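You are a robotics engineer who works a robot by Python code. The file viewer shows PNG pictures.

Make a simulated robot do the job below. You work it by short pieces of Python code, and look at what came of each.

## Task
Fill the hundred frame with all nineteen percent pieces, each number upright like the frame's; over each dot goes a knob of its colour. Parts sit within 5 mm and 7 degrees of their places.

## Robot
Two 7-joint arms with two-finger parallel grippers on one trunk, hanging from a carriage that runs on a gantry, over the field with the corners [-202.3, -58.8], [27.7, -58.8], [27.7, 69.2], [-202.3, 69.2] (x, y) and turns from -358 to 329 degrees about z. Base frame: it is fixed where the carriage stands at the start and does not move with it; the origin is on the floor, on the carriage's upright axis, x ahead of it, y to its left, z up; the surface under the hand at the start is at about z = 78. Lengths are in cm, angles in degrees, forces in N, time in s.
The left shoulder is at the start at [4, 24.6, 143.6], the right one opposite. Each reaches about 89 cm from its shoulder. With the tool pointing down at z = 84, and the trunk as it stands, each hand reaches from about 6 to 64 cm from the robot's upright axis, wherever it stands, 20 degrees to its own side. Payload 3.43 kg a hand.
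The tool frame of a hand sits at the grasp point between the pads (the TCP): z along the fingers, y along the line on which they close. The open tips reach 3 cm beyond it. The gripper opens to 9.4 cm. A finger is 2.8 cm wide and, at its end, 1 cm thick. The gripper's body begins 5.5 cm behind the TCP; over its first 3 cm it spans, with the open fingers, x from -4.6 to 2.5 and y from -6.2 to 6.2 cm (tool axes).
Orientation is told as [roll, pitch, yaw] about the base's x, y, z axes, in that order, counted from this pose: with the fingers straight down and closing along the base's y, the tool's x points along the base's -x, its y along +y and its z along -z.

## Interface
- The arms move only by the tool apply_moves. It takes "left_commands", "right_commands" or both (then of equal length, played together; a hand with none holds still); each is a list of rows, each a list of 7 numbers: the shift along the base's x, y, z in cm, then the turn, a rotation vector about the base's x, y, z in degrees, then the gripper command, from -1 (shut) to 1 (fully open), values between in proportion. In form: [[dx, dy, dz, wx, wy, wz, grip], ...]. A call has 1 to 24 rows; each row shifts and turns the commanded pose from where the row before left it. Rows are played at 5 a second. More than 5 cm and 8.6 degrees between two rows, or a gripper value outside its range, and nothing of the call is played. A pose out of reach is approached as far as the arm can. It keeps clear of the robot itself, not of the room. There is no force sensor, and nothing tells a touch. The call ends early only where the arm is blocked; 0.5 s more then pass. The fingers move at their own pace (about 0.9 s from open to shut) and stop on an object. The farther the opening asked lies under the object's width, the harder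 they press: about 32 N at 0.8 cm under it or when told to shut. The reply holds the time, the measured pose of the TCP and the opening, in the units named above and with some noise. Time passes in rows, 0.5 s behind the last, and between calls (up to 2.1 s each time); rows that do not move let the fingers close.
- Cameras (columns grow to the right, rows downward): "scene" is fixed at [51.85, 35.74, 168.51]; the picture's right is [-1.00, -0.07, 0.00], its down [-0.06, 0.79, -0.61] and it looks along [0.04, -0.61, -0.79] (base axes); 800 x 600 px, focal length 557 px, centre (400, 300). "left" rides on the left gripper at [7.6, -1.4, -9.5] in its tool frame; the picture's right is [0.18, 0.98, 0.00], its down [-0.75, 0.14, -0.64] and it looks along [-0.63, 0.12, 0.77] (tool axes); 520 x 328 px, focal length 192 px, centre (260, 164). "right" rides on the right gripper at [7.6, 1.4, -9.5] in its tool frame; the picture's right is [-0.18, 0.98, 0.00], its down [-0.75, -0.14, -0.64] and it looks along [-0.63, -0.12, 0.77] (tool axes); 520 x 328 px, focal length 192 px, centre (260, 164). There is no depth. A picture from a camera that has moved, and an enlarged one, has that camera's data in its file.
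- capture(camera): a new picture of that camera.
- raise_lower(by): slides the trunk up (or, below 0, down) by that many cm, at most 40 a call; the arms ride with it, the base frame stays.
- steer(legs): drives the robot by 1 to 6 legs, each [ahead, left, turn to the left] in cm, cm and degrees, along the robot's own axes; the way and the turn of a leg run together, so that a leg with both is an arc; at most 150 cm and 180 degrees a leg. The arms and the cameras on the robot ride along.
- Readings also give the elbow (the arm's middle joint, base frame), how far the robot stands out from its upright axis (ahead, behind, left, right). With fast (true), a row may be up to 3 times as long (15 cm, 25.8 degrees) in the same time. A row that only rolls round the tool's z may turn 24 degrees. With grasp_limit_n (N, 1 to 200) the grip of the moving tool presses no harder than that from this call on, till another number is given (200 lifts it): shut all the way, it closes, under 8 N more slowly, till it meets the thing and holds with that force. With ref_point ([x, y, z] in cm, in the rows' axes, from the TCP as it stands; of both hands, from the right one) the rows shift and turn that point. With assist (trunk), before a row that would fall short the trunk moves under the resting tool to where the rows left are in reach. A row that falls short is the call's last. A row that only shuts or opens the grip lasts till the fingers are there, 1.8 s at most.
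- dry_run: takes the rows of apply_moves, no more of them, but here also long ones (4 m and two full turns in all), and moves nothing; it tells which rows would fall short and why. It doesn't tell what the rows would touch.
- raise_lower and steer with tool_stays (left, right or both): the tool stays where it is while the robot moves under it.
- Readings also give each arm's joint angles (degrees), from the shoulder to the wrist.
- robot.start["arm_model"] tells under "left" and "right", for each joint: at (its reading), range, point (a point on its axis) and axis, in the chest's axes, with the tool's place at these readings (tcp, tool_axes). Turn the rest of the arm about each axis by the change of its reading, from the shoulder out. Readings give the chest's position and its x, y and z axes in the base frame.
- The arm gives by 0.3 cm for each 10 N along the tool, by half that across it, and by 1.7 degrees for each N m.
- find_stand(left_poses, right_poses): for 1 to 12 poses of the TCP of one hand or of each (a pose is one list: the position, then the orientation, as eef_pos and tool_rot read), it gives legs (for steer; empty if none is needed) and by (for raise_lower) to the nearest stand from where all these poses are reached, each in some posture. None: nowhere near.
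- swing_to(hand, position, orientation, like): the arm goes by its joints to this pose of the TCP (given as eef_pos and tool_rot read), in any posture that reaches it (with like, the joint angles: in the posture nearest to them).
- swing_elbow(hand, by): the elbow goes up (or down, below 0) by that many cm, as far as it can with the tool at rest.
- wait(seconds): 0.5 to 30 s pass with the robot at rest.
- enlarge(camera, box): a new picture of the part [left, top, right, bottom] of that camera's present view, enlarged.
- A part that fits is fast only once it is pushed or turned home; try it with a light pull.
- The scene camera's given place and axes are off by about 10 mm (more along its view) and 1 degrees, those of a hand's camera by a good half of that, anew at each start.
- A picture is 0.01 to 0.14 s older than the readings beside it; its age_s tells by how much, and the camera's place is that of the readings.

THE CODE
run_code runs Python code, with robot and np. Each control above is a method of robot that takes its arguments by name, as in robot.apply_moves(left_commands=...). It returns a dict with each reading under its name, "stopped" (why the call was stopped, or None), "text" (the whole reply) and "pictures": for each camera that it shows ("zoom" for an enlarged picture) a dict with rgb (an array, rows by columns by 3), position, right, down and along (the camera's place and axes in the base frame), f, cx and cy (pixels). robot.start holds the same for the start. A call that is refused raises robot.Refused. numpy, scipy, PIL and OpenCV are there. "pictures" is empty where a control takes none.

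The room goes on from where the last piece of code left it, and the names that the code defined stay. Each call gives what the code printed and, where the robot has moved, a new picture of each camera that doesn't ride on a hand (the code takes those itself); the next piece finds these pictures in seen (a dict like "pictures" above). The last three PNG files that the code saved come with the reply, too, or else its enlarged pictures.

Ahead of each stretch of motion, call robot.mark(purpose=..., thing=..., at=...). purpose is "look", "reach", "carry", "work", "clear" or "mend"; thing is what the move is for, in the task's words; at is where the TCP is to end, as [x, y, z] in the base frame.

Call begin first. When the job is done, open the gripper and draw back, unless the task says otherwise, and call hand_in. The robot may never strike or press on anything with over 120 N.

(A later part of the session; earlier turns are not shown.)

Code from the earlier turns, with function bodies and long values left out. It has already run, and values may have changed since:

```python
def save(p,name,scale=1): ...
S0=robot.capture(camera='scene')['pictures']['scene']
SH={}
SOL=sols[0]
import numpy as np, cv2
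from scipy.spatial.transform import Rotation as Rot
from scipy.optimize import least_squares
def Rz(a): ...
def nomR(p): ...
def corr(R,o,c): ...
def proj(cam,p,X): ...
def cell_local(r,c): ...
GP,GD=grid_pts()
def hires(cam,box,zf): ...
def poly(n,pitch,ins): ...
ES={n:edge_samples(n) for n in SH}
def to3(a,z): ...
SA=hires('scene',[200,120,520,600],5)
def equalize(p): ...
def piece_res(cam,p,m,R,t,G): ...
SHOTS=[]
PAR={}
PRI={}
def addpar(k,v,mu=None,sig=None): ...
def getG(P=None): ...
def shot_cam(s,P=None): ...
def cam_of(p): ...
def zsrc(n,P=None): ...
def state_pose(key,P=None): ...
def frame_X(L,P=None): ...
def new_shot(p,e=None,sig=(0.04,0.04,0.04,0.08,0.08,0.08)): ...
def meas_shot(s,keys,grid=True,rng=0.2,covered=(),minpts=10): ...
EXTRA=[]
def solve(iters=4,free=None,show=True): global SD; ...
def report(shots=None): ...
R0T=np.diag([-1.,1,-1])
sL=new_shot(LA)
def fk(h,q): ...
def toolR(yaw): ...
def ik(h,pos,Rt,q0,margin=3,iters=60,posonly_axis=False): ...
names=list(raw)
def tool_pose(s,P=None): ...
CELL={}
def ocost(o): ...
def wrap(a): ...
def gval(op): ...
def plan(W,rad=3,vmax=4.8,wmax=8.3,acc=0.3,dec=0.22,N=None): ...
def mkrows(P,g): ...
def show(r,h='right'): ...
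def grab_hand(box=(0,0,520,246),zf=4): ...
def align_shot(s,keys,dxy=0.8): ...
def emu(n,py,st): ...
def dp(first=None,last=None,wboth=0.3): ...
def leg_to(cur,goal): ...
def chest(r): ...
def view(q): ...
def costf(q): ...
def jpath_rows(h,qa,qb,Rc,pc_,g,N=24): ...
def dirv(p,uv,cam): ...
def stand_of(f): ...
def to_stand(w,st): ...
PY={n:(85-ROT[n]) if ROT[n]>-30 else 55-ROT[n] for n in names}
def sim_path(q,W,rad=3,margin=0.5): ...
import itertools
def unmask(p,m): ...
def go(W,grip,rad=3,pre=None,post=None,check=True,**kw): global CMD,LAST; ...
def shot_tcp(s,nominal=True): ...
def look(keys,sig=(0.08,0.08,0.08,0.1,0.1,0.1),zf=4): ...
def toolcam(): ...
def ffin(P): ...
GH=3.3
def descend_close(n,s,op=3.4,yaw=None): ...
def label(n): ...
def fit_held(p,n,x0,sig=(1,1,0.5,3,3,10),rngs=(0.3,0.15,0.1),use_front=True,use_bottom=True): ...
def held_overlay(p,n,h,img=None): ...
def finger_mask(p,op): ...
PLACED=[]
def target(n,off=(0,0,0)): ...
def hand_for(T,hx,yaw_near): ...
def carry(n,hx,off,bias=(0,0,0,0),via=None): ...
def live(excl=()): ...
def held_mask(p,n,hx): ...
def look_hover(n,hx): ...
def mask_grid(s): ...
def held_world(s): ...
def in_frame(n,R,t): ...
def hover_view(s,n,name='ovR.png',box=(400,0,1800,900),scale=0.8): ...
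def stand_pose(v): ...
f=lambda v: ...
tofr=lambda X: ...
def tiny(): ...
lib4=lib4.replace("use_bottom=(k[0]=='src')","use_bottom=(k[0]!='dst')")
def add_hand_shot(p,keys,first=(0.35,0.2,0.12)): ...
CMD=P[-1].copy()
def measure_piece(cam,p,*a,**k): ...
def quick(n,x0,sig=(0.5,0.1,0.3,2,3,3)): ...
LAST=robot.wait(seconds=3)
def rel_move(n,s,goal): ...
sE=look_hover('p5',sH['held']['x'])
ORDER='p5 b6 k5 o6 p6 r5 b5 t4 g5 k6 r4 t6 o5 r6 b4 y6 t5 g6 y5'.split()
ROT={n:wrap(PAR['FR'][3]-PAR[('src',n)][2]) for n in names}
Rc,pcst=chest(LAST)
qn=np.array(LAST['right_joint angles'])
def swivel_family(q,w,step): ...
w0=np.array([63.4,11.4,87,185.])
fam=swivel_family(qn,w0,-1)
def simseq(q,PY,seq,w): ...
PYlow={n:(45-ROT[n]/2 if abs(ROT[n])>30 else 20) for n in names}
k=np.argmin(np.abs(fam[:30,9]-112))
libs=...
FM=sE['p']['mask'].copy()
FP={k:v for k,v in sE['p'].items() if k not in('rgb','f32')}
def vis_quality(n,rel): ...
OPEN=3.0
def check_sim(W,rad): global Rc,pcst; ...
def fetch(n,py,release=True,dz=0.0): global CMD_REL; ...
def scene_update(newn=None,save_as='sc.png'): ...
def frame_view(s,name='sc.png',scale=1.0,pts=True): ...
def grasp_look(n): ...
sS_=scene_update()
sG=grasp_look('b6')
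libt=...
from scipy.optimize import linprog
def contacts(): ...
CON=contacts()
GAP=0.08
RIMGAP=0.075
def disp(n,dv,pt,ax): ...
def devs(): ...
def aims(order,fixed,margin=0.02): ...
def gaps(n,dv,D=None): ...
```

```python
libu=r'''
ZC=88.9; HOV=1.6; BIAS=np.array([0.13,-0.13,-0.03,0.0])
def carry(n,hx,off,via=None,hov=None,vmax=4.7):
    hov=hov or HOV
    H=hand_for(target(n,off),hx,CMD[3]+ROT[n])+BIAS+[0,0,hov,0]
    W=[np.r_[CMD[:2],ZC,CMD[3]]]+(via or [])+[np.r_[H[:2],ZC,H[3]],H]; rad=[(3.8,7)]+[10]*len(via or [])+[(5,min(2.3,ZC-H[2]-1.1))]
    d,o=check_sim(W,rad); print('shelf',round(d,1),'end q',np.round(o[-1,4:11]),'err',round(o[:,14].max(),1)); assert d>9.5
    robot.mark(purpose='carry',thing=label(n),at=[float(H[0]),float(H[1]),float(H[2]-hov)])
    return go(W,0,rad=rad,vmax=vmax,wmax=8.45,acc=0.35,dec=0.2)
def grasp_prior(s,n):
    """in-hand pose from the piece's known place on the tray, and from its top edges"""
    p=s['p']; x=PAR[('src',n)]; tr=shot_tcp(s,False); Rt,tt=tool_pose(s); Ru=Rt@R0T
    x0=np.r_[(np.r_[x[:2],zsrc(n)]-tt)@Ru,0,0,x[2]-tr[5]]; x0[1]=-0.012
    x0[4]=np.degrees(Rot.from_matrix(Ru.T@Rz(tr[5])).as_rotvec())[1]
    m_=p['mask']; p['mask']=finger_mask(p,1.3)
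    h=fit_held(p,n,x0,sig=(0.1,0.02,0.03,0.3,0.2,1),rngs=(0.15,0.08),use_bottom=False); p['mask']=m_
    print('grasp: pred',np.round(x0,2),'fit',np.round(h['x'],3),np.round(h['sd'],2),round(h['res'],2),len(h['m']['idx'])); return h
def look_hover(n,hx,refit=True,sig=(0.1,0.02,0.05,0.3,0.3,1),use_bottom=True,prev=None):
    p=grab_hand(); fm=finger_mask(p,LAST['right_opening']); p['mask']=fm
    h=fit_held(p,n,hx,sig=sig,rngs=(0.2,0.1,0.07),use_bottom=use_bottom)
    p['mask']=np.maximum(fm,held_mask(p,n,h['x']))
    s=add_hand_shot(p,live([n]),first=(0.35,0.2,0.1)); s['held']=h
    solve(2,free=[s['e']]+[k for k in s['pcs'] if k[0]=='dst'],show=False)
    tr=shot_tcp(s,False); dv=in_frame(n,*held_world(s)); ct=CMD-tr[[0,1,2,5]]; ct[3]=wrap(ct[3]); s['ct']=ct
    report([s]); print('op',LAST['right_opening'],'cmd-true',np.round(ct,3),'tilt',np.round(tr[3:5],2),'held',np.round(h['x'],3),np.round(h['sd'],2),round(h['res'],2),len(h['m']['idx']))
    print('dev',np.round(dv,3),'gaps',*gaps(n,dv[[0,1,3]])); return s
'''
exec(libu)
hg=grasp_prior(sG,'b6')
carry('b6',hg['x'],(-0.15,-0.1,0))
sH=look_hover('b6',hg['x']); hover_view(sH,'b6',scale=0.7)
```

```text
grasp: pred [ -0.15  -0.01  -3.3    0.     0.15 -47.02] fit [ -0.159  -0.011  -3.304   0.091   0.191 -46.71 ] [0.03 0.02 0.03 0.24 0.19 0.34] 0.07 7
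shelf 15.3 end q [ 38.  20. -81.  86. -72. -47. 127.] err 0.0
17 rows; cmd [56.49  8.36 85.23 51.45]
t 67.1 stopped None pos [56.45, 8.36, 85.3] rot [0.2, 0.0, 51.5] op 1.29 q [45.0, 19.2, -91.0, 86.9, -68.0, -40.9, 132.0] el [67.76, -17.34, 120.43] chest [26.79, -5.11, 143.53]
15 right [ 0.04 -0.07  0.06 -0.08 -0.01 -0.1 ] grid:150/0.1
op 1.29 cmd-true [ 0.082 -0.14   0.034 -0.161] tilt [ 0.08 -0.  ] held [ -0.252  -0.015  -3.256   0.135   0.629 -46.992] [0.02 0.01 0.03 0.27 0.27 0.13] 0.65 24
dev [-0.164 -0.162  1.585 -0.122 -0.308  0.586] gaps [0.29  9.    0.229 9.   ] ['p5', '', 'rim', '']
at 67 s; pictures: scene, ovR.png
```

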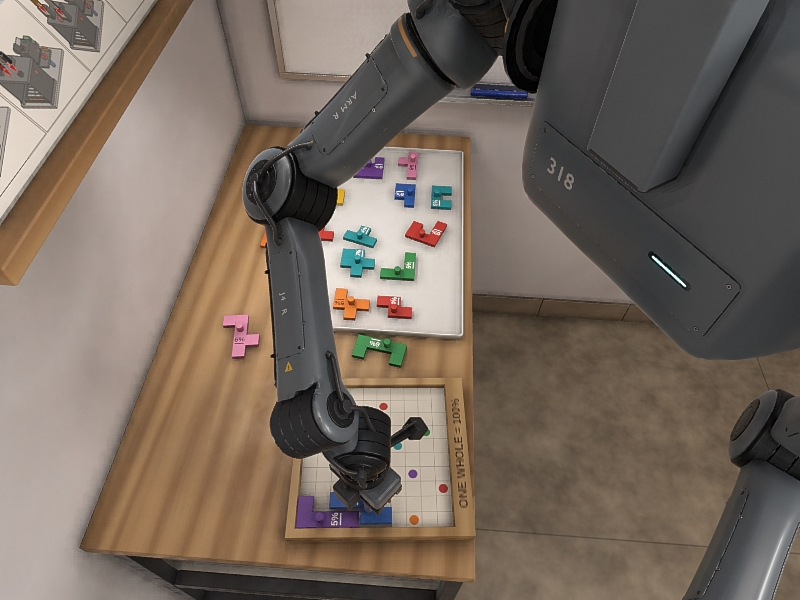

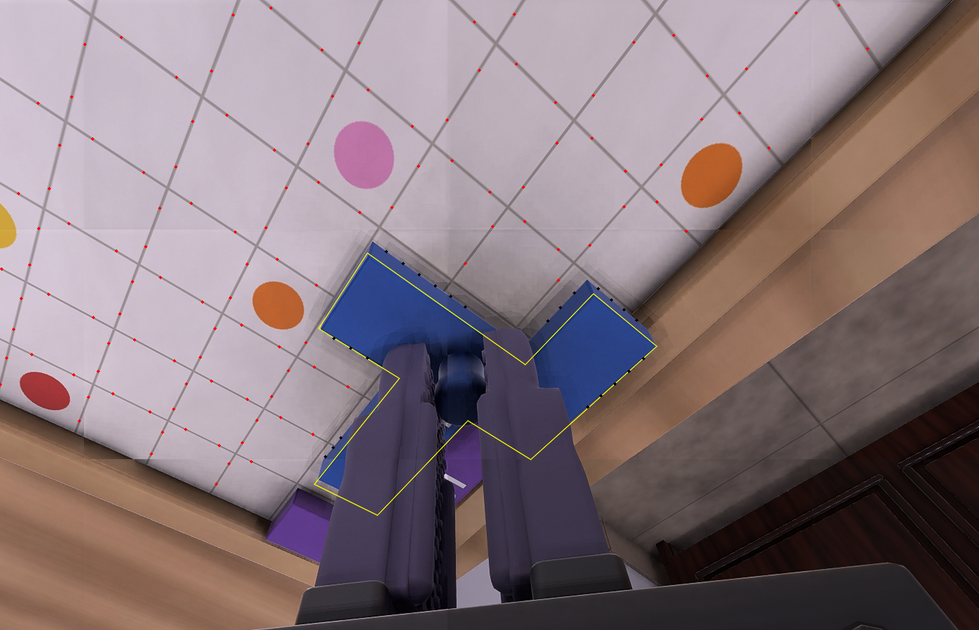

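```python
p=sH['p']; m_=p['mask']; p['mask']=finger_mask(p,1.3)
for ub,uf in ((True,False),(True,True)):
    h=fit_held(p,'b6',sH['held']['x'],sig=(0.3,0.1,0.3,5,8,3),rngs=(0.2,0.1,0.07),use_bottom=ub,use_front=uf); print(np.round(h['x'],3),np.round(h['sd'],2),round(h['res'],2),len(h['m']['idx']))
p['mask']=m_
save(dict(rgb=np.clip(1.3*np.hstack([held_overlay(sG['p'],'b6',hg)[320:780,830:1370],held_overlay(p,'b6',h)[320:780,830:1370]]),0,255)),'f2.png',1.5)
z=robot.enlarge(camera='scene',box=[300,460,420,550])['pictures']['zoom']; save(z,'f1.png')
```

```text
[ -0.099   0.051  -3.446   0.426   4.856 -46.928] [0.01 0.01 0.03 0.64 0.49 0.25] 0.43 29
[ -0.209   0.022  -3.295  -0.501   1.774 -47.125] [0.02 0.01 0.03 0.4  0.42 0.16] 0.44 36
at 67 s; pictures: f2.png, f1.png
```

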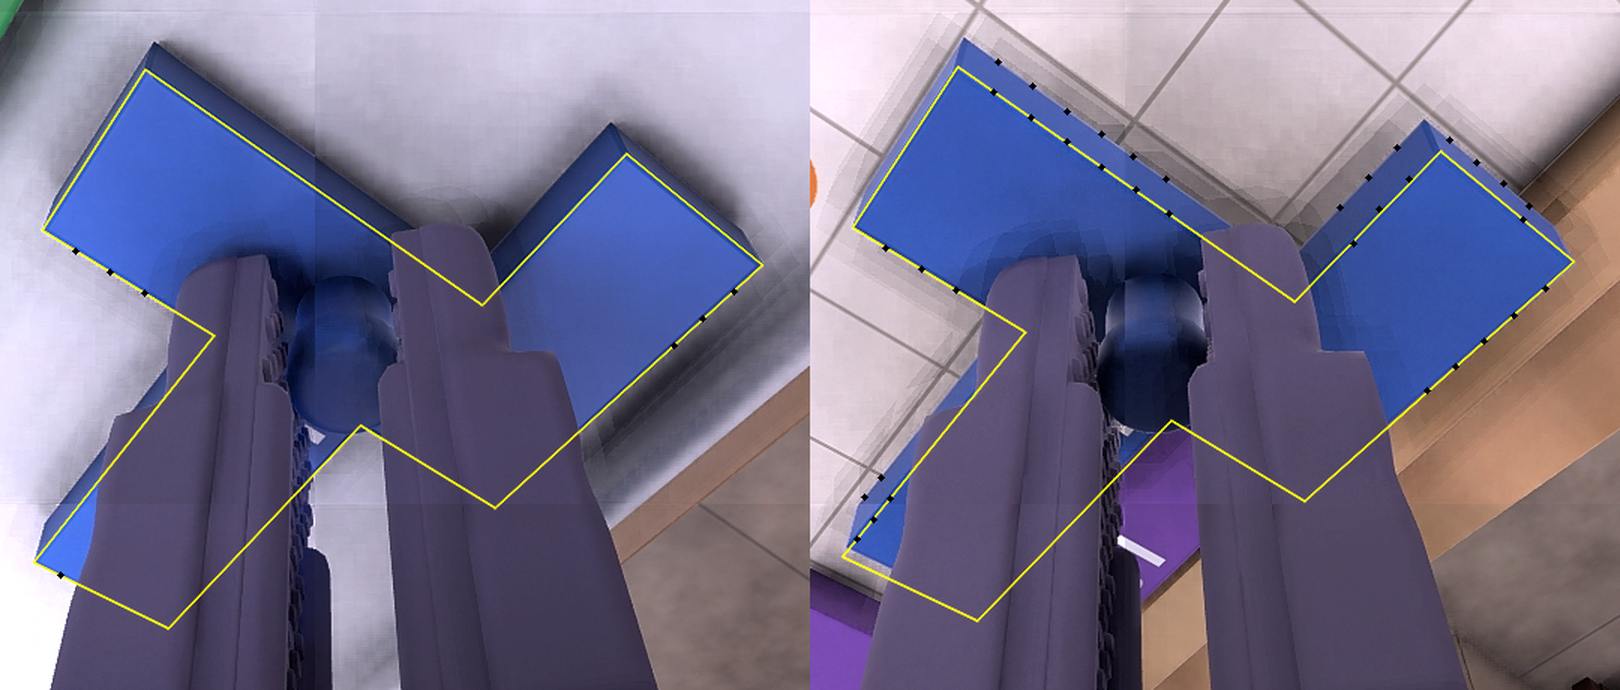

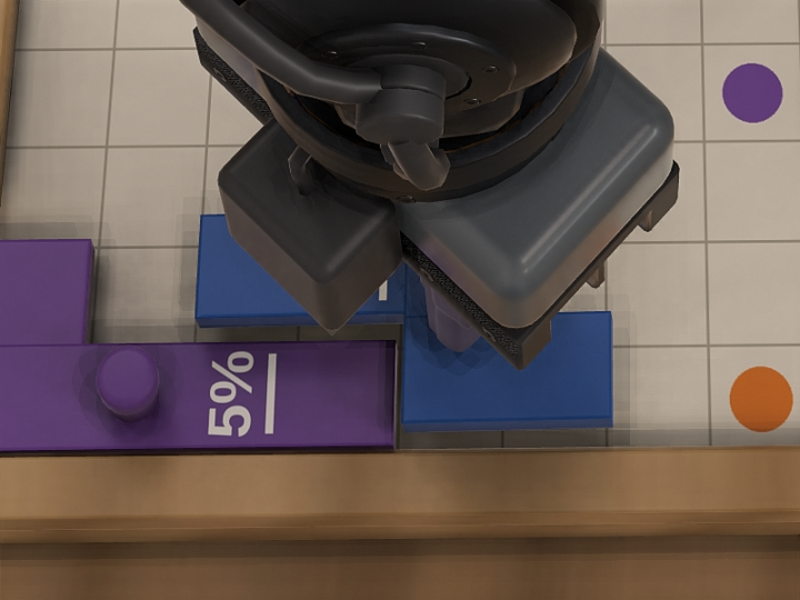

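```python
libv=r'''
def hand_mask_scene(p,Rt,tt,op=1.3):
    cam=cam_of(p); M=np.zeros(p['rgb'].shape[:2],np.uint8)
    def hull(P):
        uv=proj(cam,p,np.array(P,float)@Rt.T+tt); cv2.fillConvexPoly(M,cv2.convexHull(np.round(uv).astype(np.int32)),1)
    def box(x,y,z): hull(list(itertools.product(x,y,z)))
    box((-1.6,1.6),(-op/2-1.2,op/2+1.2),(0,3.1)); box((-1.7,1.7),(-op/2-1.8,op/2+1.8),(1.3,-5.6))
    box((-2.65,2.65),(-5.3,5.3),(-5.4,-11.8)); box((-4.8,-2),(-2.2,2.2),(-7,-13))
    a=np.linspace(0,6.28,16); hull([(3.9*np.cos(t),3.9*np.sin(t),z) for t in a for z in(-11.5,-24)])
    box((6.3,10.3),(-0.8,3.6),(-8.6,-12.6)); hull([(x,y,z) for x,z in((3,-13),(3,-15),(9,-10),(9,-13.5)) for y in(-1,3)])
    return M
def scene_near(t,half=9.5):
    cam=cam_of(SA); u=proj(cam,S0,t); w=160; h=120
    p=equalize(hires('scene',[round(u[0]-w/2),round(u[1]-h/2),round(u[0]-w/2)+w,round(u[1]-h/2)+h],5)); return p
KC=1.15
def hpose(v):
    """v: grip point on the knob's axis (x,y,z), tilt rx, ry, yaw in the upright tool frame"""
    R=Rot.from_rotvec(np.radians([v[3],v[4],0])).as_matrix()@Rz(v[5]); return R,v[:3]-R@[0,0,KC]
def fit2(s,n,v0,sig=(0.06,0.015,0.04,0.7,3,1),ps=None,rngs=(0.2,0.1,0.07),bottom=True,start=None):
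    p=dict(s['p']); p['mask']=s.setdefault('fm',finger_mask(p,1.3)); G=getG()
    Rt,tt=tool_pose(s); Ru=Rt@R0T; Rm,om=toolcam(); views=[((R0T@Rm,R0T@om),p)]
    if ps is not None:
        c=cam_of(ps); ps['mask']=hand_mask_scene(ps,Rt,tt); views.append(((Ru.T@c[0],(c[1]-tt)@Ru),ps))
    v0=np.array(v0,float); v=v0.copy() if start is None else np.array(start,float)
    for rng in rngs:
        ms=[measure_piece(c,q,n,*hpose(v),G,rng,use_bottom=bottom) for c,q in views]
        f=lambda v:np.concatenate([piece_res(c,q,m,*hpose(v),G)/np.hypot(0.5,0.012*m['sc']) for (c,q),m in zip(views,ms)])
        w=np.ones(len(f(v)))
        for it in range(4):
            r=least_squares(lambda v:np.r_[f(v)*np.sqrt(w),(v-v0)/np.array(sig)],v); v=r.x; w=1/(1+(f(v)/1.5)**2)
    sd=np.sqrt(np.diag(np.linalg.inv(r.jac.T@r.jac))); R,t=hpose(v)
    return dict(v=v,x=np.r_[t,v[3:]],sd=sd,m=ms[0],ms=ms,views=views,res=np.median(np.abs(f(v))),R=R,t=t,cam=views[0][0])
def edge_report(h,n):
    for (c,q),m in zip(h['views'],h['ms']):
        res=piece_res(c,q,m,h['R'],h['t'],getG())/m['sc']; A_,N_,D_=ES[n]; key=np.c_[N_[m['idx']],(A_*N_).sum(1)[m['idx']],m['bot']]
        print('   ',q['cam'],' '.join('(%d,%d|%.1f|%s)%d:%.3f'%(k[0],k[1],k[2],'tb'[int(k[3])],(g:=(np.abs(key-k).sum(1)<.01)).sum(),np.median(res[g])) for k in np.unique(np.round(key,2)+0.,axis=0)))
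def two_view(h,n,name='ovR.png'):
    ims=[]
    for (c,q),m in zip(h['views'],h['ms']):
        im=np.clip(q['rgb']*1.15,0,255).astype(np.uint8)
        for u in m['uv']: cv2.circle(im,(int(u[0]),int(u[1])),2,(255,255,0),-1)
        uv=proj(c,q,to3(poly(n,2.4,0),0)@h['R'].T+h['t']); cen=((uv.min(0)+uv.max(0))/2).astype(int)
        hw=400 if q['cam']=='right' else 250; x0=np.clip(cen[0]-hw,0,im.shape[1]-2*hw); y0=np.clip(cen[1]-250,0,im.shape[0]-500)
        ims.append(im[y0:y0+500,x0:x0+2*hw])
    save(dict(rgb=np.hstack(ims)),name)
'''
exec(libv)
ps=scene_near(held_world(sH)[1]); v0=hg['x']+[0,0,KC,0,0,0]
h=fit2(sH,'b6',v0,ps=ps); print(np.round(h['v'],3),np.round(h['sd'],3),h['res']); edge_report(h,'b6'); two_view(h,'b6')
sH['held']=h; print(np.round(in_frame('b6',*held_world(sH)),3))
```

```text
[ -0.124  -0.01   -2.197   0.648   2.986 -46.861] [0.009 0.008 0.009 0.166 0.298 0.066] 0.15461279475631523
    right (-1,0|0.5|b)6:0.003 (-1,0|1.5|b)4:-0.008 (0,-1|-0.5|b)3:0.002 (0,-1|0.5|b)3:-0.001 (0,1|1.5|t)5:0.001 (1,0|0.5|t)3:0.007
    scene (0,1|0.5|b)5:0.002 (0,1|1.5|b)6:-0.001 (1,0|0.5|t)4:-0.013 (1,0|2.5|t)4:-0.001
[-0.131 -0.099  1.495 -0.026 -1.677  2.573]
at 67 s; pictures: ovR.png
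```

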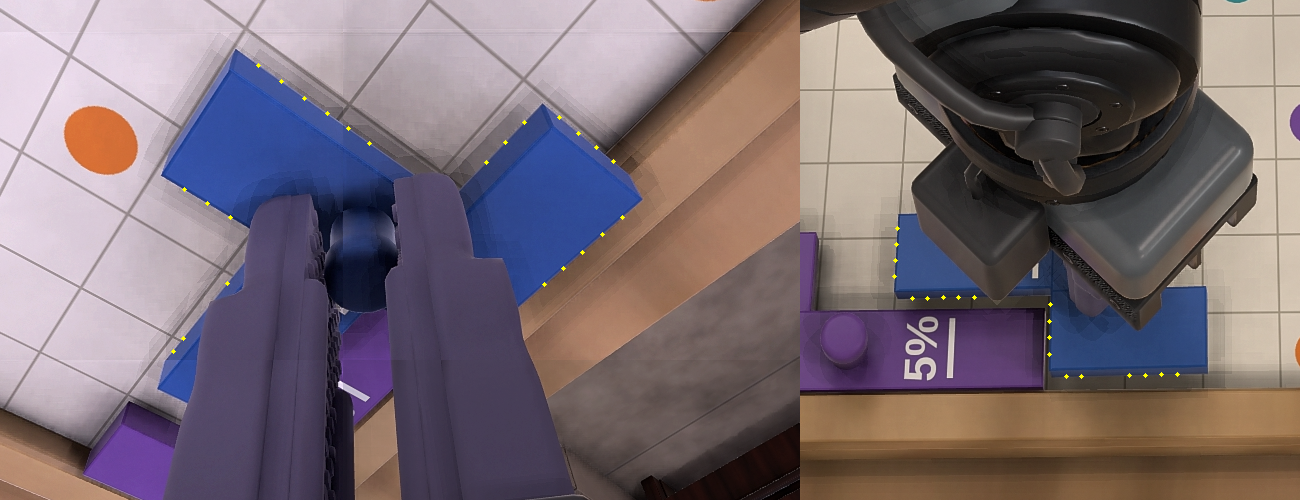

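```python
libw=r'''
def grip_dev(n,s):
    R,t=held_world(s); dv=in_frame(n,R,t); g=in_frame(n,R,t+R@[0,0,KC]-[0,0,KC]); return np.r_[g[:3],dv[3:]]
def rel_move(n,s,goal):
    d=np.array(goal,float)-grip_dev(n,s)[:4]; return np.r_[Rz(PAR['FR'][3])@d[:3],d[3]]
def seated(n,guess):
    """pose of the still held piece, flat on the frame's floor, from both cameras"""
    k=('dst',n); addpar(k,target(n,guess)[[0,1,3]],sig=[1,1,5])
    p=grab_hand(); p['mask']=finger_mask(p,LAST['right_opening'])
    if n not in PLACED: PLACED.append(n)
    s=add_hand_shot(p,live([n]),first=(0.35,0.2,0.1)); Rt,tt=tool_pose(s)
    ps=scene_near(tt-[0,0,3.3]); ps['mask']=hand_mask_scene(ps,Rt,tt); s2=new_shot(ps)
    for rng in (0.2,0.1,0.07):
        for q in (s,s2):
            m=measure_piece(shot_cam(q),q['p'],n,*state_pose(k),getG(),rng,use_bottom=False)
            q['pcs'][k]=m
            if len(m['idx'])==0: del q['pcs'][k]
        solve(2,free=[k],show=False)
    report([s,s2]); tr=shot_tcp(s,False); ct=CMD-tr[[0,1,2,5]]; ct[3]=wrap(ct[3]); s['ct']=ct
    dv=in_frame(n,*state_pose(k))[[0,1,3]]; Ru=Rt@R0T; R,t=state_pose(k); g=(t+[0,0,KC]-tt)@Ru
    print('cmd-true',np.round(ct,3),'tilt',np.round(tr[3:5],2),'grip pt',np.round(g,3),round(wrap(PAR[k][2]-tr[5]),2),'seated dev',np.round(dv,3),np.round(SD[k],3),'gaps',*gaps(n,dv,{a:b for a,b in devs().items() if a!=n}))
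    h=dict(views=[(shot_cam(q),q['p']) for q in (s,s2)],ms=[q['pcs'].get(k,dict(uv=[])) for q in (s,s2)],R=R,t=t); two_view(h,n)
    SHOTS.remove(s2) if False else SHOTS.pop(); SHOTS.pop(); s['dv']=dv
    return s
'''
exec(libw)
AIM,WIN=aims(ORDER,devs()); print(AIM['b6'],np.round(grip_dev('b6',sH),3))
d=rel_move('b6',sH,(*AIM['b6'][:2],-0.02,0)); print(d)
go([CMD+d],0,vmax=0.7,acc=0.6,dec=0.4)
sD=seated('b6',AIM['b6'])
```

```text
[-0.02547554  0.055       0.        ] [-0.079 -0.065  1.494 -0.026 -1.677  2.573]
[ 0.04347211  0.12434475 -1.51370525  0.02575908]
4 rows; cmd [56.53  8.48 83.72 51.48]
t 68.2 stopped None pos [56.56, 8.56, 83.86] rot [0.1, -0.1, 51.5] op 1.3 q [44.9, 18.3, -92.9, 84.2, -64.7, -40.1, 129.8] el [67.57, -16.85, 120.34] chest [26.8, -5.12, 143.56]
16 right [ 0.11  0.02  0.04 -0.01 -0.04 -0.12] grid:134/0.1 b6:8/0.2
17 scene  b6:12/0.5
cmd-true [ 0.085 -0.163 -0.073 -0.178] tilt [ 0.04 -0.07] grip pt [-0.056  0.032 -2.284] -46.43 seated dev [-0.008  0.157  0.486] [0.006 0.011 0.157] gaps [ 0.159  9.    -0.101  9.   ] ['p5', '', 'p5', '']
at 68 s; pictures: scene, ovR.png
```

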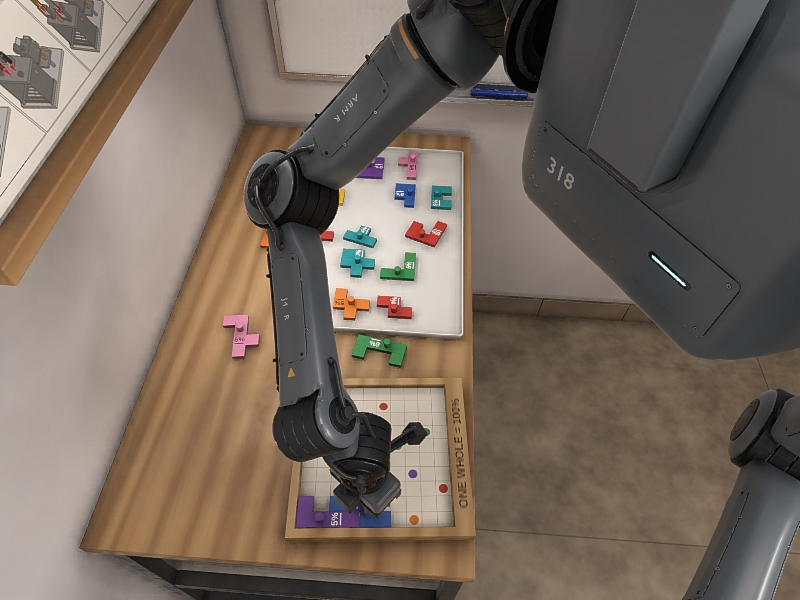

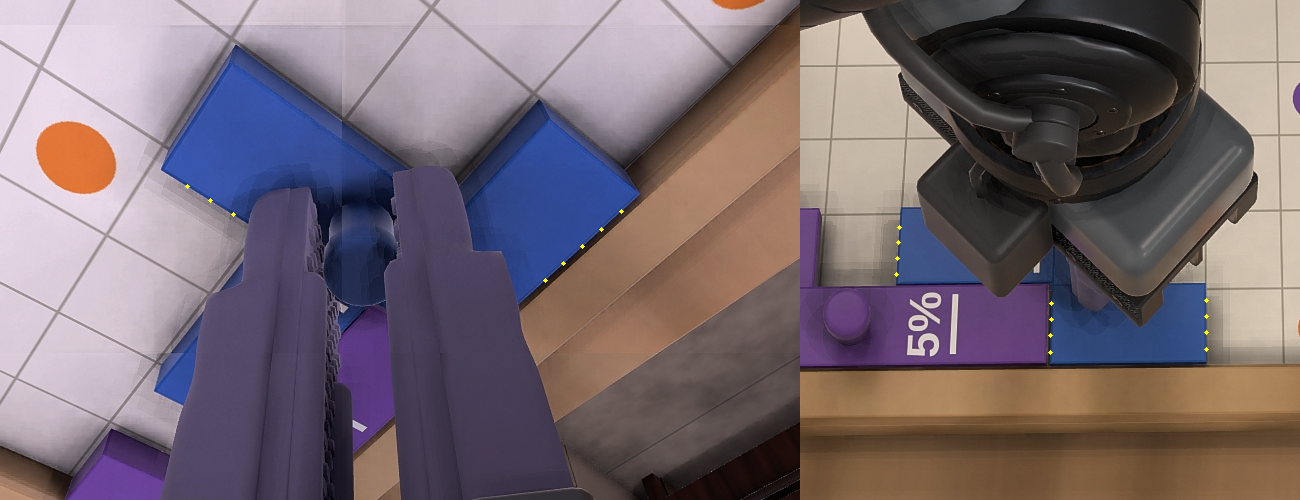

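```python
COM={n:-np.mean(np.array(SH[n]),0)*2.4 for n in names}
PAR[('dst','b6')][:]=target('b6',(-0.03,0.06,0))[[0,1,3]]
def grasp_look(n):
    p=grab_hand(); x=PAR[('src',n)]; fm=finger_mask(p,LAST['right_opening']); p['mask']=np.maximum(fm,held_mask(p,n,[0,0,-GH,0,0,x[2]-CMD[3]]))
    s=add_hand_shot(p,live([n])); s['fm']=fm; tr=shot_tcp(s,False); Rt,tt=tool_pose(s); Ru=Rt@R0T
    v0=np.r_[(np.r_[x[:2],zsrc(n)+KC]-tt)@Ru,0,0,wrap(x[2]-tr[5])]; pred=v0.copy(); v0[1]=-0.012
    v0[4]=np.degrees(Rot.from_matrix(Ru.T@Rz(tr[5])).as_rotvec())[1]
    h=fit2(s,n,v0,sig=(0.1,0.02,0.03,0.3,0.2,1),rngs=(0.15,0.08),bottom=False); s['held']=h
    ct=CMD-tr[[0,1,2,5]]; ct[3]=wrap(ct[3]); report([s])
    print('op',LAST['right_opening'],'cmd-true',np.round(ct,2),'pred',np.round(pred[[0,1,2,5]],2),'held',np.round(h['v'],3),np.round(h['sd'],2),round(h['res'],2),len(h['m']['idx']),'com',np.round(Rz(h['v'][5])[:2,:2]@COM[n],2))
    return s
fetch('k5',175,release='b6',dz=0.1)
sS_=scene_update(); sG=grasp_look('k5'); frame_view(sS_,scale=0.7); two_view(sG['held'],'k5')
```

```text
shelf 13.1 end q [ -26.   56. -125.   15.   53.   12.   -4.] err 0.0
opened 3.01
23 rows; cmd [ 54.04 -75.28  82.85 175.  ]
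t 75.5 stopped None pos [53.77, -75.26, 83.0] rot [-0.1, -0.1, 175.0] op 1.3 q [-24.9, 61.4, -112.6, 28.6, 46.7, 17.3, -19.0] el [52.34, -51.82, 126.89] chest [26.79, -5.12, 143.5]
  p5 [0.057 0.029 0.182] 24 [0.006 0.005 0.088];  b6 [-0.019  0.033  0.085] 33 [0.007 0.006 0.104];
16 scene  grid:300/0.2 p5:24/0.1 b6:33/0.2
17 right [-0.06 -0.    0.06 -0.06 -0.02  0.04] p6:19/0.4 b5:36/0.3 t5:25/0.2 r6:37/0.2
op 1.3 cmd-true [ 0.23 -0.06 -0.09 -0.13] pred [  -0.13    0.     -2.34 -175.23] held [  -0.196   -0.008   -2.299   -0.059    0.096 -174.982] [0.03 0.01 0.02 0.21 0.2  0.22] 0.27 16 com [-0.39 -1.  ]
at 76 s; pictures: scene, sc.png, ovR.png
```

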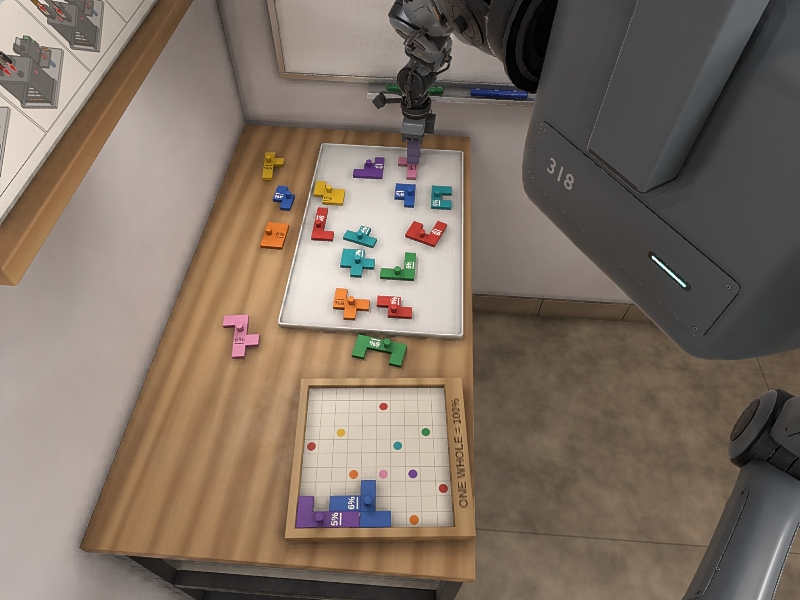

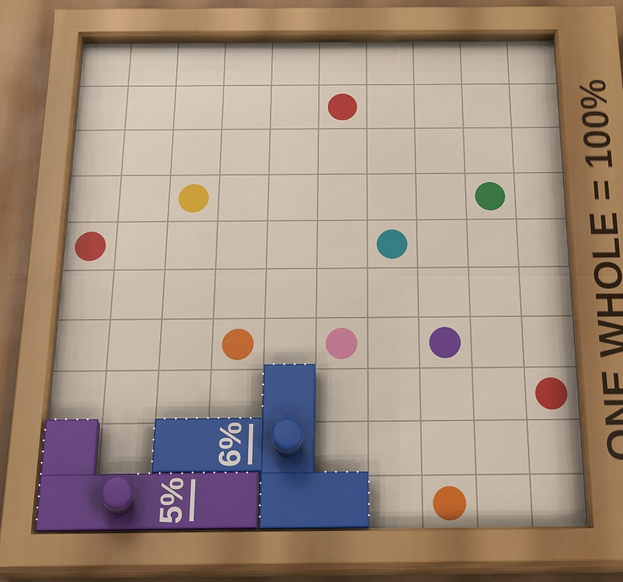

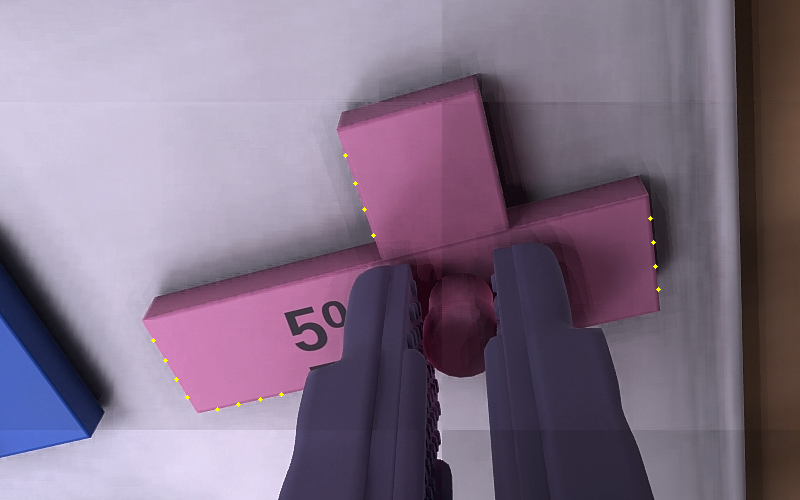

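```python
for s in SHOTS:
    if s is not sS_:
        for k in [k for k in s['pcs'] if k[0]=='dst']: del s['pcs'][k]
solve(3)
print('p6',PAR[('src','p6')]); 
ARCH=list(SHOTS); SHOTS.clear(); SHOTS.append(sS_); EXTRA.clear()
for s in ARCH: s['p'].pop('f32',None)
libx=r'''
def scene_update():
    p=equalize(hires('scene',[240,335,520,560],5)); SHOTS.clear()
    s=new_shot(p); keys=[('dst',n) for n in PLACED]; F0=PAR['FR'].copy(); PRI['FR']=(F0,np.array([0.02,0.02,1e-4,0.05]))
    for k in keys: PRI[k]=(PAR[k].copy(),np.array([0.1,0.1,0.7]))
    for rng in (0.2,0.1,0.07):
        meas_shot(s,keys,rng=rng,covered=PLACED,minpts=4); solve(2,free=keys+(['FR'] if s['grid'] is not None and len(s['grid'][0])>30 else []),show=False)
    print('frame moved',np.round(PAR['FR']-F0,3),'|',' '.join('%s(%.3f,%.3f,%.2f)'%(n,*in_frame(n,*state_pose(('dst',n)))[[0,1,3]]) for n in PLACED))
    report([s]); return s
def hover(n,v0,sig=(0.06,0.015,0.04,0.7,3,1),start=None,bottom=True,view=True):
    p=grab_hand(); fm=finger_mask(p,LAST['right_opening']); R,t=hpose(np.array(v0 if start is None else start))
    p['mask']=np.maximum(fm,cv2.dilate(held_mask(p,n,np.r_[t,0,0,v0[5]]),np.ones((15,15),np.uint8)))
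    if LAST['right_opening']<1.0: raise RuntimeError('piece lost')
    s=add_hand_shot(p,live([n]),first=(0.35,0.2,0.1)); s['fm']=fm
    solve(2,free=[s['e']]+[k for k in s['pcs'] if k[0]=='dst'],show=False); s['sde']=SD[s['e']]
    tr=shot_tcp(s,False); ps=scene_near(tr[:3]-[0,0,3.3])
    h=fit2(s,n,v0,sig=sig,ps=ps,bottom=bottom,start=start); s['held']=h; s['ps']=ps
    ct=CMD-tr[[0,1,2,5]]; ct[3]=wrap(ct[3]); s['ct']=ct; dv=grip_dev(n,s)
    report([s]); print('op',LAST['right_opening'],'cmd-true',np.round(ct,3),'sd',np.round(s['sde'],3),'held',np.round(h['v'],3),np.round(h['sd'],2),round(h['res'],2),[len(m['idx']) for m in h['ms']])
    R,t=held_world(s); B=to3(poly(n,2.4,0.04),-0.9)@R.T+t; b=in_frame(n,R,t-R@[0,0,0.9]+[0,0,0.9])
    print('grip dev',np.round(dv,3),'bottom z %.2f..%.2f'%(B[:,2].min()-PAR['FR'][2],B[:,2].max()-PAR['FR'][2]),'bottom dev',np.round(b[[0,1,3]],3),'gaps',*gaps(n,b[[0,1,3]],{a:c for a,c in devs().items() if a!=n}))
    s['bdev']=b[[0,1,3]]; s['bz']=(B[:,2].min()-PAR['FR'][2],B[:,2].max()-PAR['FR'][2])
    if view: two_view(h,n)
    return s
def done(n,guess):
    addpar(('dst',n),target(n,guess)[[0,1,3]],sig=[1,1,5])
    if n not in PLACED: PLACED.append(n)
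'''
exec(libx)
AIM,WIN=aims(ORDER,devs()); print('aim',AIM['k5'])
carry('k5',sG['held']['x'],(AIM['k5'][0]-0.13,AIM['k5'][1]-0.15,0))
sH=hover('k5',sG['held']['v'])
```

```text
scene [ 0.995 -0.37   0.214 -0.557  0.788 -0.422] +- [0.05  0.052 0.073 0.011 0.024 0.03 ]
left [ 0.259 -0.287  0.246 -0.3    0.095 -0.275] +- [0.086 0.096 0.096 0.1   0.101 0.102]
right [-0.436 -0.057  0.503  0.383  0.348 -0.378] +- [0.011 0.038 0.057 0.029 0.036 0.038]
FR [55.9    0.015 79.433  4.772] +- [0.029 0.027 0.068 0.037]
G [2.4   0.04  0.897] +- [0.001 0.001 0.002]
zs [78.023 78.521] +- [0.068 0.068]
p6 [ 64.58708595 -72.36159446  90.52582917]
aim [-0.01483338  0.08824427  0.        ]
shelf 14.6 end q [ 39.  26. -88.  97. -69. -47.   5.] err 0.0
22 rows; cmd [ 54.2    3.29  85.35 179.75]
t 80.4 stopped None pos [54.36, 3.17, 85.45] rot [-0.3, -0.2, 179.5] op 1.3 q [43.6, 26.1, -94.9, 97.5, -66.1, -43.8, 7.7] el [68.79, -21.64, 120.35] chest [26.79, -5.12, 143.53]
1 right [-0.12  0.07  0.02 -0.12  0.11 -0.02] grid:133/0.8 p5:14/0.6 b6:25/0.4
op 1.3 cmd-true [-0.037  0.148  0.049  0.217] sd [0.003 0.003 0.004 0.024 0.025 0.011] held [  -0.167   -0.011   -2.31     0.112    0.149 -175.157] [0.01 0.01 0.01 0.16 0.49 0.08] 0.18 [33, 18]
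grip dev [-0.038 -0.348  1.509 -0.392 -0.119  0.007] bottom z 1.49..1.51 bottom dev [-0.038 -0.352 -0.392] gaps [0.051 9.    0.473 9.   ] ['b6', '', 'b6', '']
at 80 s; pictures: scene, ovR.png
```

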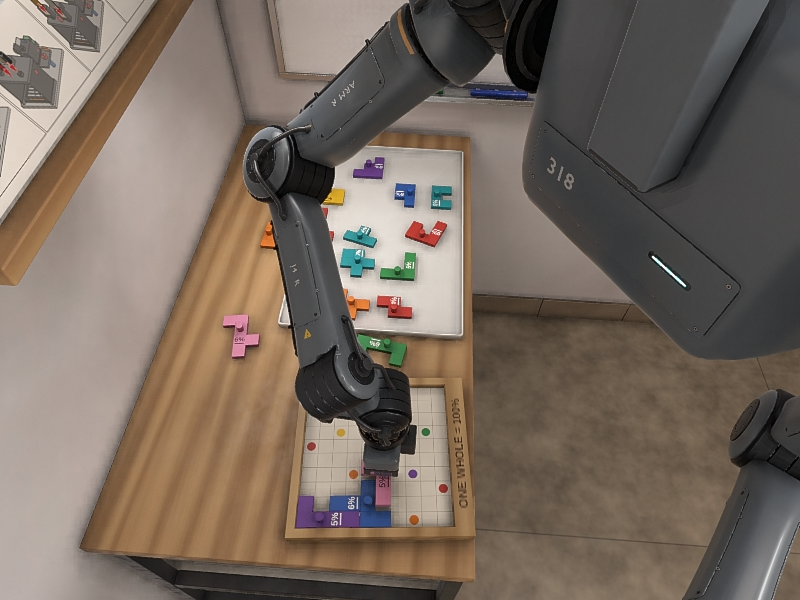

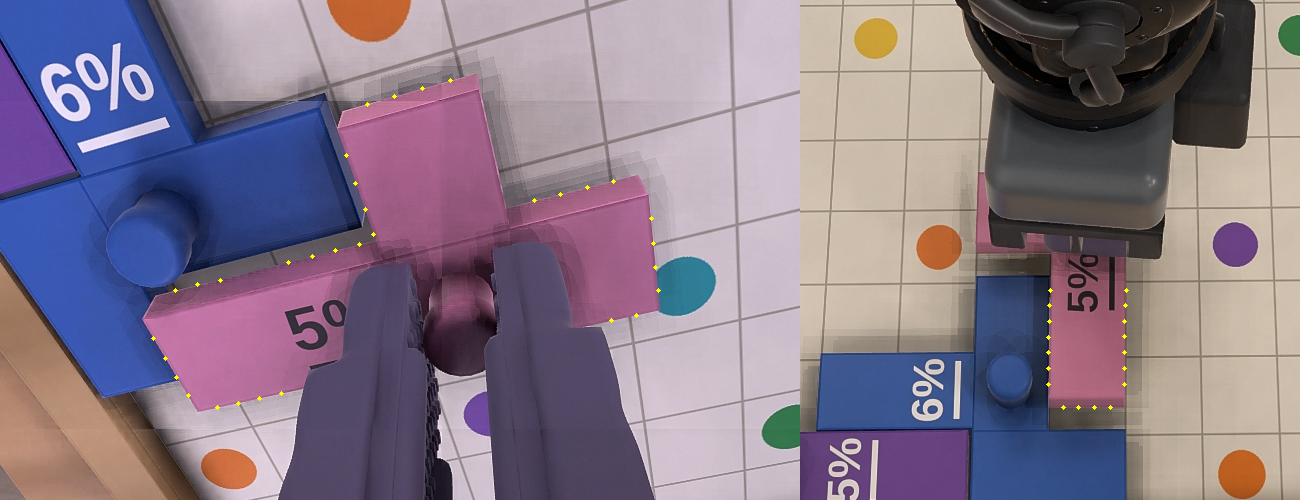

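```python
SHOTS.remove(sH) if False else SHOTS.pop()
s1=sH; sH=hover('k5',sG['held']['v'],view=False)
print(sH['p']['position'],s1['p']['position'],sH['p']['age_s'],s1['p']['age_s'])
for s in (s1,sH):
    i,uv,nn=s['grid']; rr=((proj(shot_cam(s),s['p'],frame_X(GP[i]))-uv)*nn).sum(1); tile=(uv[:,1]//328).astype(int)*4+(uv[:,0]//520).astype(int)
    print([(int(t_),int((tile==t_).sum()),round(float(np.abs(rr[tile==t_]).mean()),2)) for t_ in np.unique(tile)])
tiny()
```

```text
1 right [-0.12  0.08  0.02 -0.12  0.1  -0.01] grid:133/0.8 p5:14/0.6 b6:25/0.4
op 1.3 cmd-true [-0.036  0.147  0.048  0.214] sd [0.003 0.003 0.004 0.024 0.025 0.01 ] held [  -0.167   -0.011   -2.31     0.112    0.159 -175.157] [0.01 0.01 0.01 0.16 0.49 0.08] 0.19 [33, 18]
grip dev [-0.038 -0.347  1.511 -0.389 -0.119 -0.005] bottom z 1.49..1.51 bottom dev [-0.038 -0.352 -0.389] gaps [0.051 9.    0.474 9.   ] ['b6', '', 'b6', '']
[61.95  1.59 94.77] [61.95  1.59 94.77] 0.037 0.037
[(1, 8, 0.93), (2, 27, 0.41), (3, 17, 0.21), (6, 38, 0.48), (7, 25, 0.3), (9, 2, 2.01), (10, 13, 0.27), (11, 3, 0.38)]
[(1, 8, 0.93), (2, 27, 0.4), (3, 17, 0.21), (6, 38, 0.48), (7, 25, 0.3), (9, 2, 2.02), (10, 13, 0.28), (11, 3, 0.38)]
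at 80 s; pictures: tiny.png
```

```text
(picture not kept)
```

```python
s=sH; i,uv,nn=s['grid']; c0=shot_cam(s)
r_=least_squares(lambda v:((proj(corr(*c0,v),s['p'],frame_X(GP[i]))-uv)*nn).sum(1),np.zeros(6)); print(np.round(r_.x,3),np.median(np.abs(r_.fun)))
SHOTS.pop(); LAST=robot.wait(seconds=0.5); show(LAST)
sH=hover('k5',sG['held']['v'],view=False); tiny()
```

```text
[ 0.064  0.052 -0.06   0.027 -0.218 -0.191] 0.15693747536722547
t 80.9 stopped None pos [54.35, 3.16, 85.47] rot [-0.3, -0.2, 179.5] op 1.3 q [43.6, 26.1, -94.9, 97.6, -66.0, -43.8, 7.7] el [68.62, -21.66, 120.35] chest [26.79, -5.12, 143.53]
1 right [-0.12  0.06  0.02 -0.12  0.11 -0.01] grid:132/0.8 p5:14/0.5 b6:29/0.4
op 1.3 cmd-true [-0.036  0.165  0.028  0.209] sd [0.003 0.003 0.004 0.024 0.025 0.011] held [  -0.166   -0.01    -2.308    0.104    0.264 -175.156] [0.01 0.01 0.01 0.16 0.49 0.08] 0.22 [33, 18]
grip dev [-0.041 -0.364  1.533 -0.383 -0.08  -0.112] bottom z 1.52..1.54 bottom dev [-0.037 -0.367 -0.383] gaps [0.049 9.    0.492 9.   ] ['b6', '', 'b6', '']
at 81 s; pictures: scene, tiny.png
```

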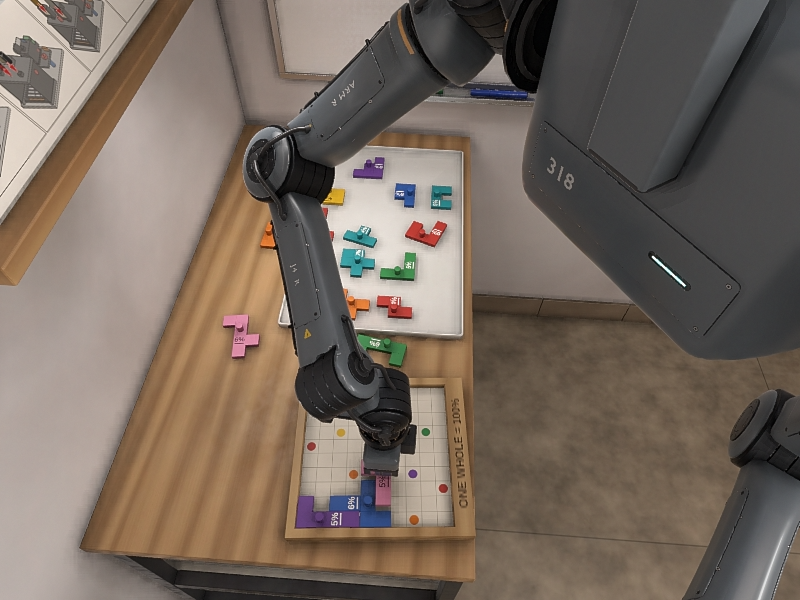

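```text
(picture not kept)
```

```python
lib4=lib4.replace("w=1/(1+(r/1.5)**2) if rob else np.ones_like(r)","w=1/(1+(r/max(1.5,2*np.percentile(np.abs(r),75)))**2) if rob and len(r) else np.ones_like(r)")
exec(lib4[lib4.index('def solve'):lib4.index('def report')])
libv=libv.replace("w=1/(1+(f(v)/1.5)**2)","rr=f(v); w=1/(1+(rr/max(1.5,2*np.percentile(np.abs(rr),75) if len(rr) else 0))**2)"); exec(libv)
_ec=itertools.count(1000)
def new_shot(p,e=None,sig=(0.08,0.08,0.08,0.12,0.12,0.12)):
    s=dict(p=p,R=nomR(p),o=np.array(p['position'],float),grid=None,pcs={})
    if p['cam']!='scene':
        s['e']=('e',next(_ec)); addpar(s['e'],np.zeros(6),sig=sig)
    SHOTS.append(s); return s
SHOTS.pop(); sH=hover('k5',sG['held']['v'],view=False); print(devs()); tiny()
```

```text
1 right [-0.12  0.06  0.03 -0.09  0.1  -0.  ] grid:133/0.7 p5:14/0.8 b6:29/0.7
op 1.3 cmd-true [-0.036  0.167  0.017  0.2  ] sd [0.003 0.003 0.004 0.022 0.023 0.01 ] held [  -0.168   -0.012   -2.307    0.123    0.186 -175.158] [0.01 0.01 0.01 0.16 0.49 0.08] 0.2 [34, 17]
grip dev [-0.039 -0.363  1.544 -0.376 -0.059 -0.044] bottom z 1.53..1.55 bottom dev [-0.037 -0.365 -0.376] gaps [0.049 9.    0.498 9.   ] ['b6', '', 'b6', '']
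{'p5': array([0.03954862, 0.04429345, 0.06671565]), 'b6': array([-0.0299265 ,  0.0592772 , -0.00992497])}
at 81 s; pictures: tiny.png
```

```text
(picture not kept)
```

```python
s=sH; i,uv,nn=s['grid']; c0=shot_cam(s); p=s['p']
f=lambda v:((proj(corr(*c0,v),p,frame_X(GP[i]))-uv)*nn).sum(1)
r_=least_squares(f,np.zeros(6),loss='cauchy',f_scale=0.1); print(np.round(r_.x,3),np.median(np.abs(r_.fun)))
im=p['rgb'].copy(); rr=f(r_.x)
for u,n_,e in zip(uv,nn,rr): cv2.line(im,tuple(u.astype(int).tolist()),tuple((u-n_*e*40).astype(int).tolist()),(255,0,0),2); cv2.circle(im,tuple(u.astype(int).tolist()),2,(0,0,255),-1)
c1=corr(*c0,r_.x)
for k,m in s['pcs'].items():
    e_=piece_res(c1,p,m,*state_pose(k),getG()); print(k,np.round(e_/m['sc'],2))
    for u,n_,e in zip(m['uv'],m['nn'],e_): cv2.line(im,tuple(u.astype(int).tolist()),tuple((u-n_*e*10).astype(int).tolist()),(0,255,0),2)
save(dict(rgb=im),'f1.png',0.7)
```

```text
[ 0.043  0.041 -0.04   0.037 -0.155 -0.139] 0.015247230178484294
('dst', 'p5') [-0.04 -0.04 -0.04 -0.04 -0.09 -0.09 -0.09 -0.09 -0.09 -0.09 -0.09 -0.09 -0.09 -0.08]
('dst', 'b6') [-0.01 -0.01 -0.01 -0.01 -0.06 -0.06 -0.06 -0.06 -0.06 -0.06 -0.06 -0.06 -0.06 -0.08 -0.08 -0.08 -0.08 -0.09 -0.09 -0.09 -0.09 -0.09 -0.06 -0.06 -0.05 -0.04 -0.04 -0.04 -0.04]
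at 81 s; pictures: f1.png
```

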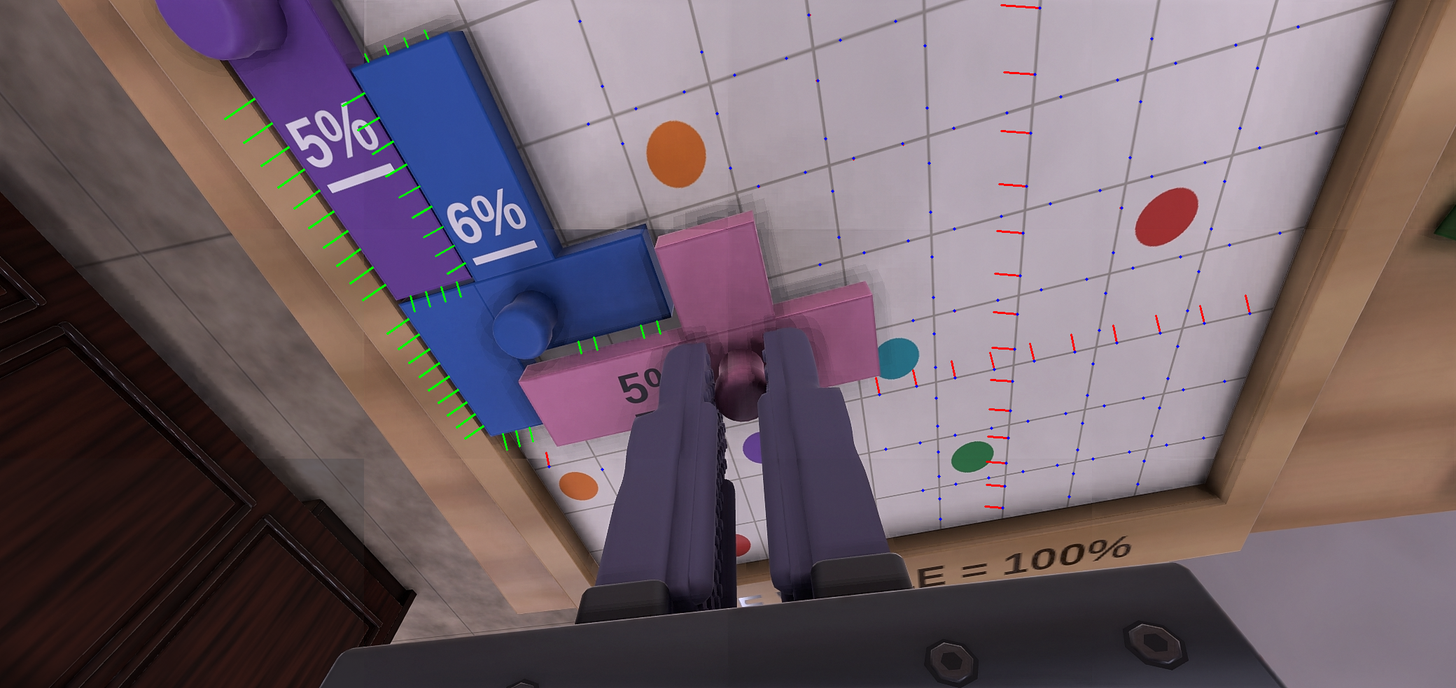

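```python
addpar('zd',[0.0],sig=[0.2]); addpar('GL',np.zeros(18),sig=0.015)
GLI=np.where(GD[:,1]>0.5,np.round(GP[:,0]+4),9+np.round(GP[:,1]+4)).astype(int); GN=GD[:,[1,0,2]]
lib4=lib4.replace("else P['FR'][2]+P['G'][2]","else P['FR'][2]+P['G'][2]+P['zd'][0]").replace("frame_X(GP[i],P)","frame_X(GP[i]+GN[i]*P['GL'][GLI[i]][:,None]/2.4,P)").replace("base+['FR','G']","base+['FR','G','GL']").replace("'zs' if k[0]=='src' else 'FR']","'zs' if k[0]=='src' else 'FR','zd']").replace("'G','zs']:","'G','zs','zd','GL']:")
exec(lib4[lib4.index('def state_pose'):lib4.index('def frame_X')]); exec(lib4[lib4.index('def blocks'):lib4.index('EXTRA=[]')]); exec(lib4[lib4.index('def solve'):lib4.index('def report')])
def target(n,off=(0,0,0)):
    F=PAR['FR']; X=frame_X(cell_local(*SOL[n]))+Rz(F[3])@[off[0],off[1],PAR['G'][2]+PAR['zd'][0]]
    return np.r_[X,F[3]+off[2]]
cur=list(SHOTS); SHOTS[:]=[s for s in ARCH if s is not sS_ and s.get('e')!=('e',1) or s is sL]+cur
EXTRA[:]=[(ffin,['right','fing'],False,('fing',None))]; PRI.pop('FR',None)
solve(4); meas_shot(sH,live(['k5']),rng=0.1,covered=PLACED); mask_grid(sH); solve(3,show=False); report(cur); print(PAR['zd'],devs())
SHOTS[:]=cur; EXTRA.clear(); SHOTS.pop(); sH=hover('k5',sG['held']['v'],view=False); tiny()
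```

```text
scene [ 0.972 -0.368  0.232 -0.559  0.797 -0.417] +- [0.049 0.054 0.073 0.014 0.024 0.03 ]
left [ 0.254 -0.283  0.265 -0.295  0.09  -0.267] +- [0.085 0.096 0.096 0.101 0.101 0.102]
right [-0.434 -0.059  0.51   0.378  0.339 -0.375] +- [0.011 0.038 0.056 0.028 0.036 0.038]
FR [55.913  0.011 79.421  4.763] +- [0.028 0.026 0.068 0.037]
G [2.4   0.041 0.897] +- [0.001 0.001 0.002]
zs [78.011 78.51 ] +- [0.068 0.068]
zd [0.096] +- [0.008]
GL [-0.003 -0.002  0.015 -0.002 -0.001 -0.002 -0.001 -0.001 -0.001 -0.003 -0.002  0.015 -0.002 -0.001 -0.002 -0.001 -0.001 -0.001] +- [0.006 0.006 0.005 0.005 0.005 0.005 0.005 0.006 0.006 0.006 0.006 0.005 0.005 0.005 0.005 0.005 0.006 0.006]
17 scene  grid:300/0.1 p5:24/0.2 b6:33/0.2
18 right [-0.11  0.04  0.07  0.08  0.02  0.  ] grid:133/0.0 p5:14/0.2 b6:28/0.1
[0.09559071] {'p5': array([0.03207741, 0.05906262, 0.20528262]), 'b6': array([-0.02660995,  0.06333212,  0.00856198])}
1 right [-0.11  0.04  0.07  0.08  0.02  0.  ] grid:132/0.1 p5:14/0.2 b6:28/0.1
op 1.3 cmd-true [-0.05   0.181 -0.023  0.193] sd [0.003 0.003 0.004 0.02  0.021 0.009] held [  -0.165   -0.017   -2.32     0.144   -0.005 -175.159] [0.01 0.01 0.01 0.16 0.5  0.08] 0.24 [35, 19]
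grip dev [-0.038 -0.362  1.488 -0.362  0.095  0.058] bottom z 1.57..1.59 bottom dev [-0.04  -0.359 -0.362] gaps [0.055 9.    0.494 9.   ] ['b6', '', 'b6', '']
at 81 s; pictures: tiny.png
```

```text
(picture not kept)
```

```python
def step(n,s,goal,**kw):
    d=rel_move(n,s,goal); print('move',np.round(d,3)); k=dict(vmax=0.7,acc=0.6,dec=0.4); k.update(kw)
    go([CMD+d],0,**k); return d
AIM,WIN=aims(ORDER,devs()); A=AIM['k5']; print(A)
step('k5',sH,(A[0]-0.1,A[1]-0.12,1.0,0))
sH2=hover('k5',sH['held']['v'],view=False); print('ct change',np.round(sH2['ct']-sH['ct'],3)); tiny()
```

```text
[-0.02547554  0.12264564  0.        ]
move [-0.118  0.356 -0.488  0.362]
3 rows; cmd [ 54.08   3.65  84.86 180.12]
t 81.7 stopped None pos [54.06, 3.55, 84.97] rot [-0.3, -0.2, -180.0] op 1.3 q [43.4, 25.1, -95.1, 96.3, -65.5, -43.8, 6.9] el [68.49, -20.76, 120.1] chest [26.79, -5.11, 143.53]
2 right [-0.04  0.    0.01  0.03 -0.    0.06] grid:135/0.0 p5:14/0.1 b6:30/0.1
op 1.3 cmd-true [ 0.103  0.098 -0.109  0.033] sd [0.003 0.002 0.003 0.018 0.02  0.009] held [  -0.161   -0.018   -2.326    0.166    0.135 -175.133] [0.01 0.01 0.01 0.16 0.5  0.08] 0.29 [34, 20]
grip dev [-0.276  0.102  1.079  0.186  0.048 -0.064] bottom z 1.17..1.18 bottom dev [-0.273  0.103  0.186] gaps [0.33  9.    0.029 9.   ] ['b6', '', 'b6', '']
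ct change [ 0.153 -0.084 -0.085 -0.16 ]
at 82 s; pictures: scene, tiny.png
```

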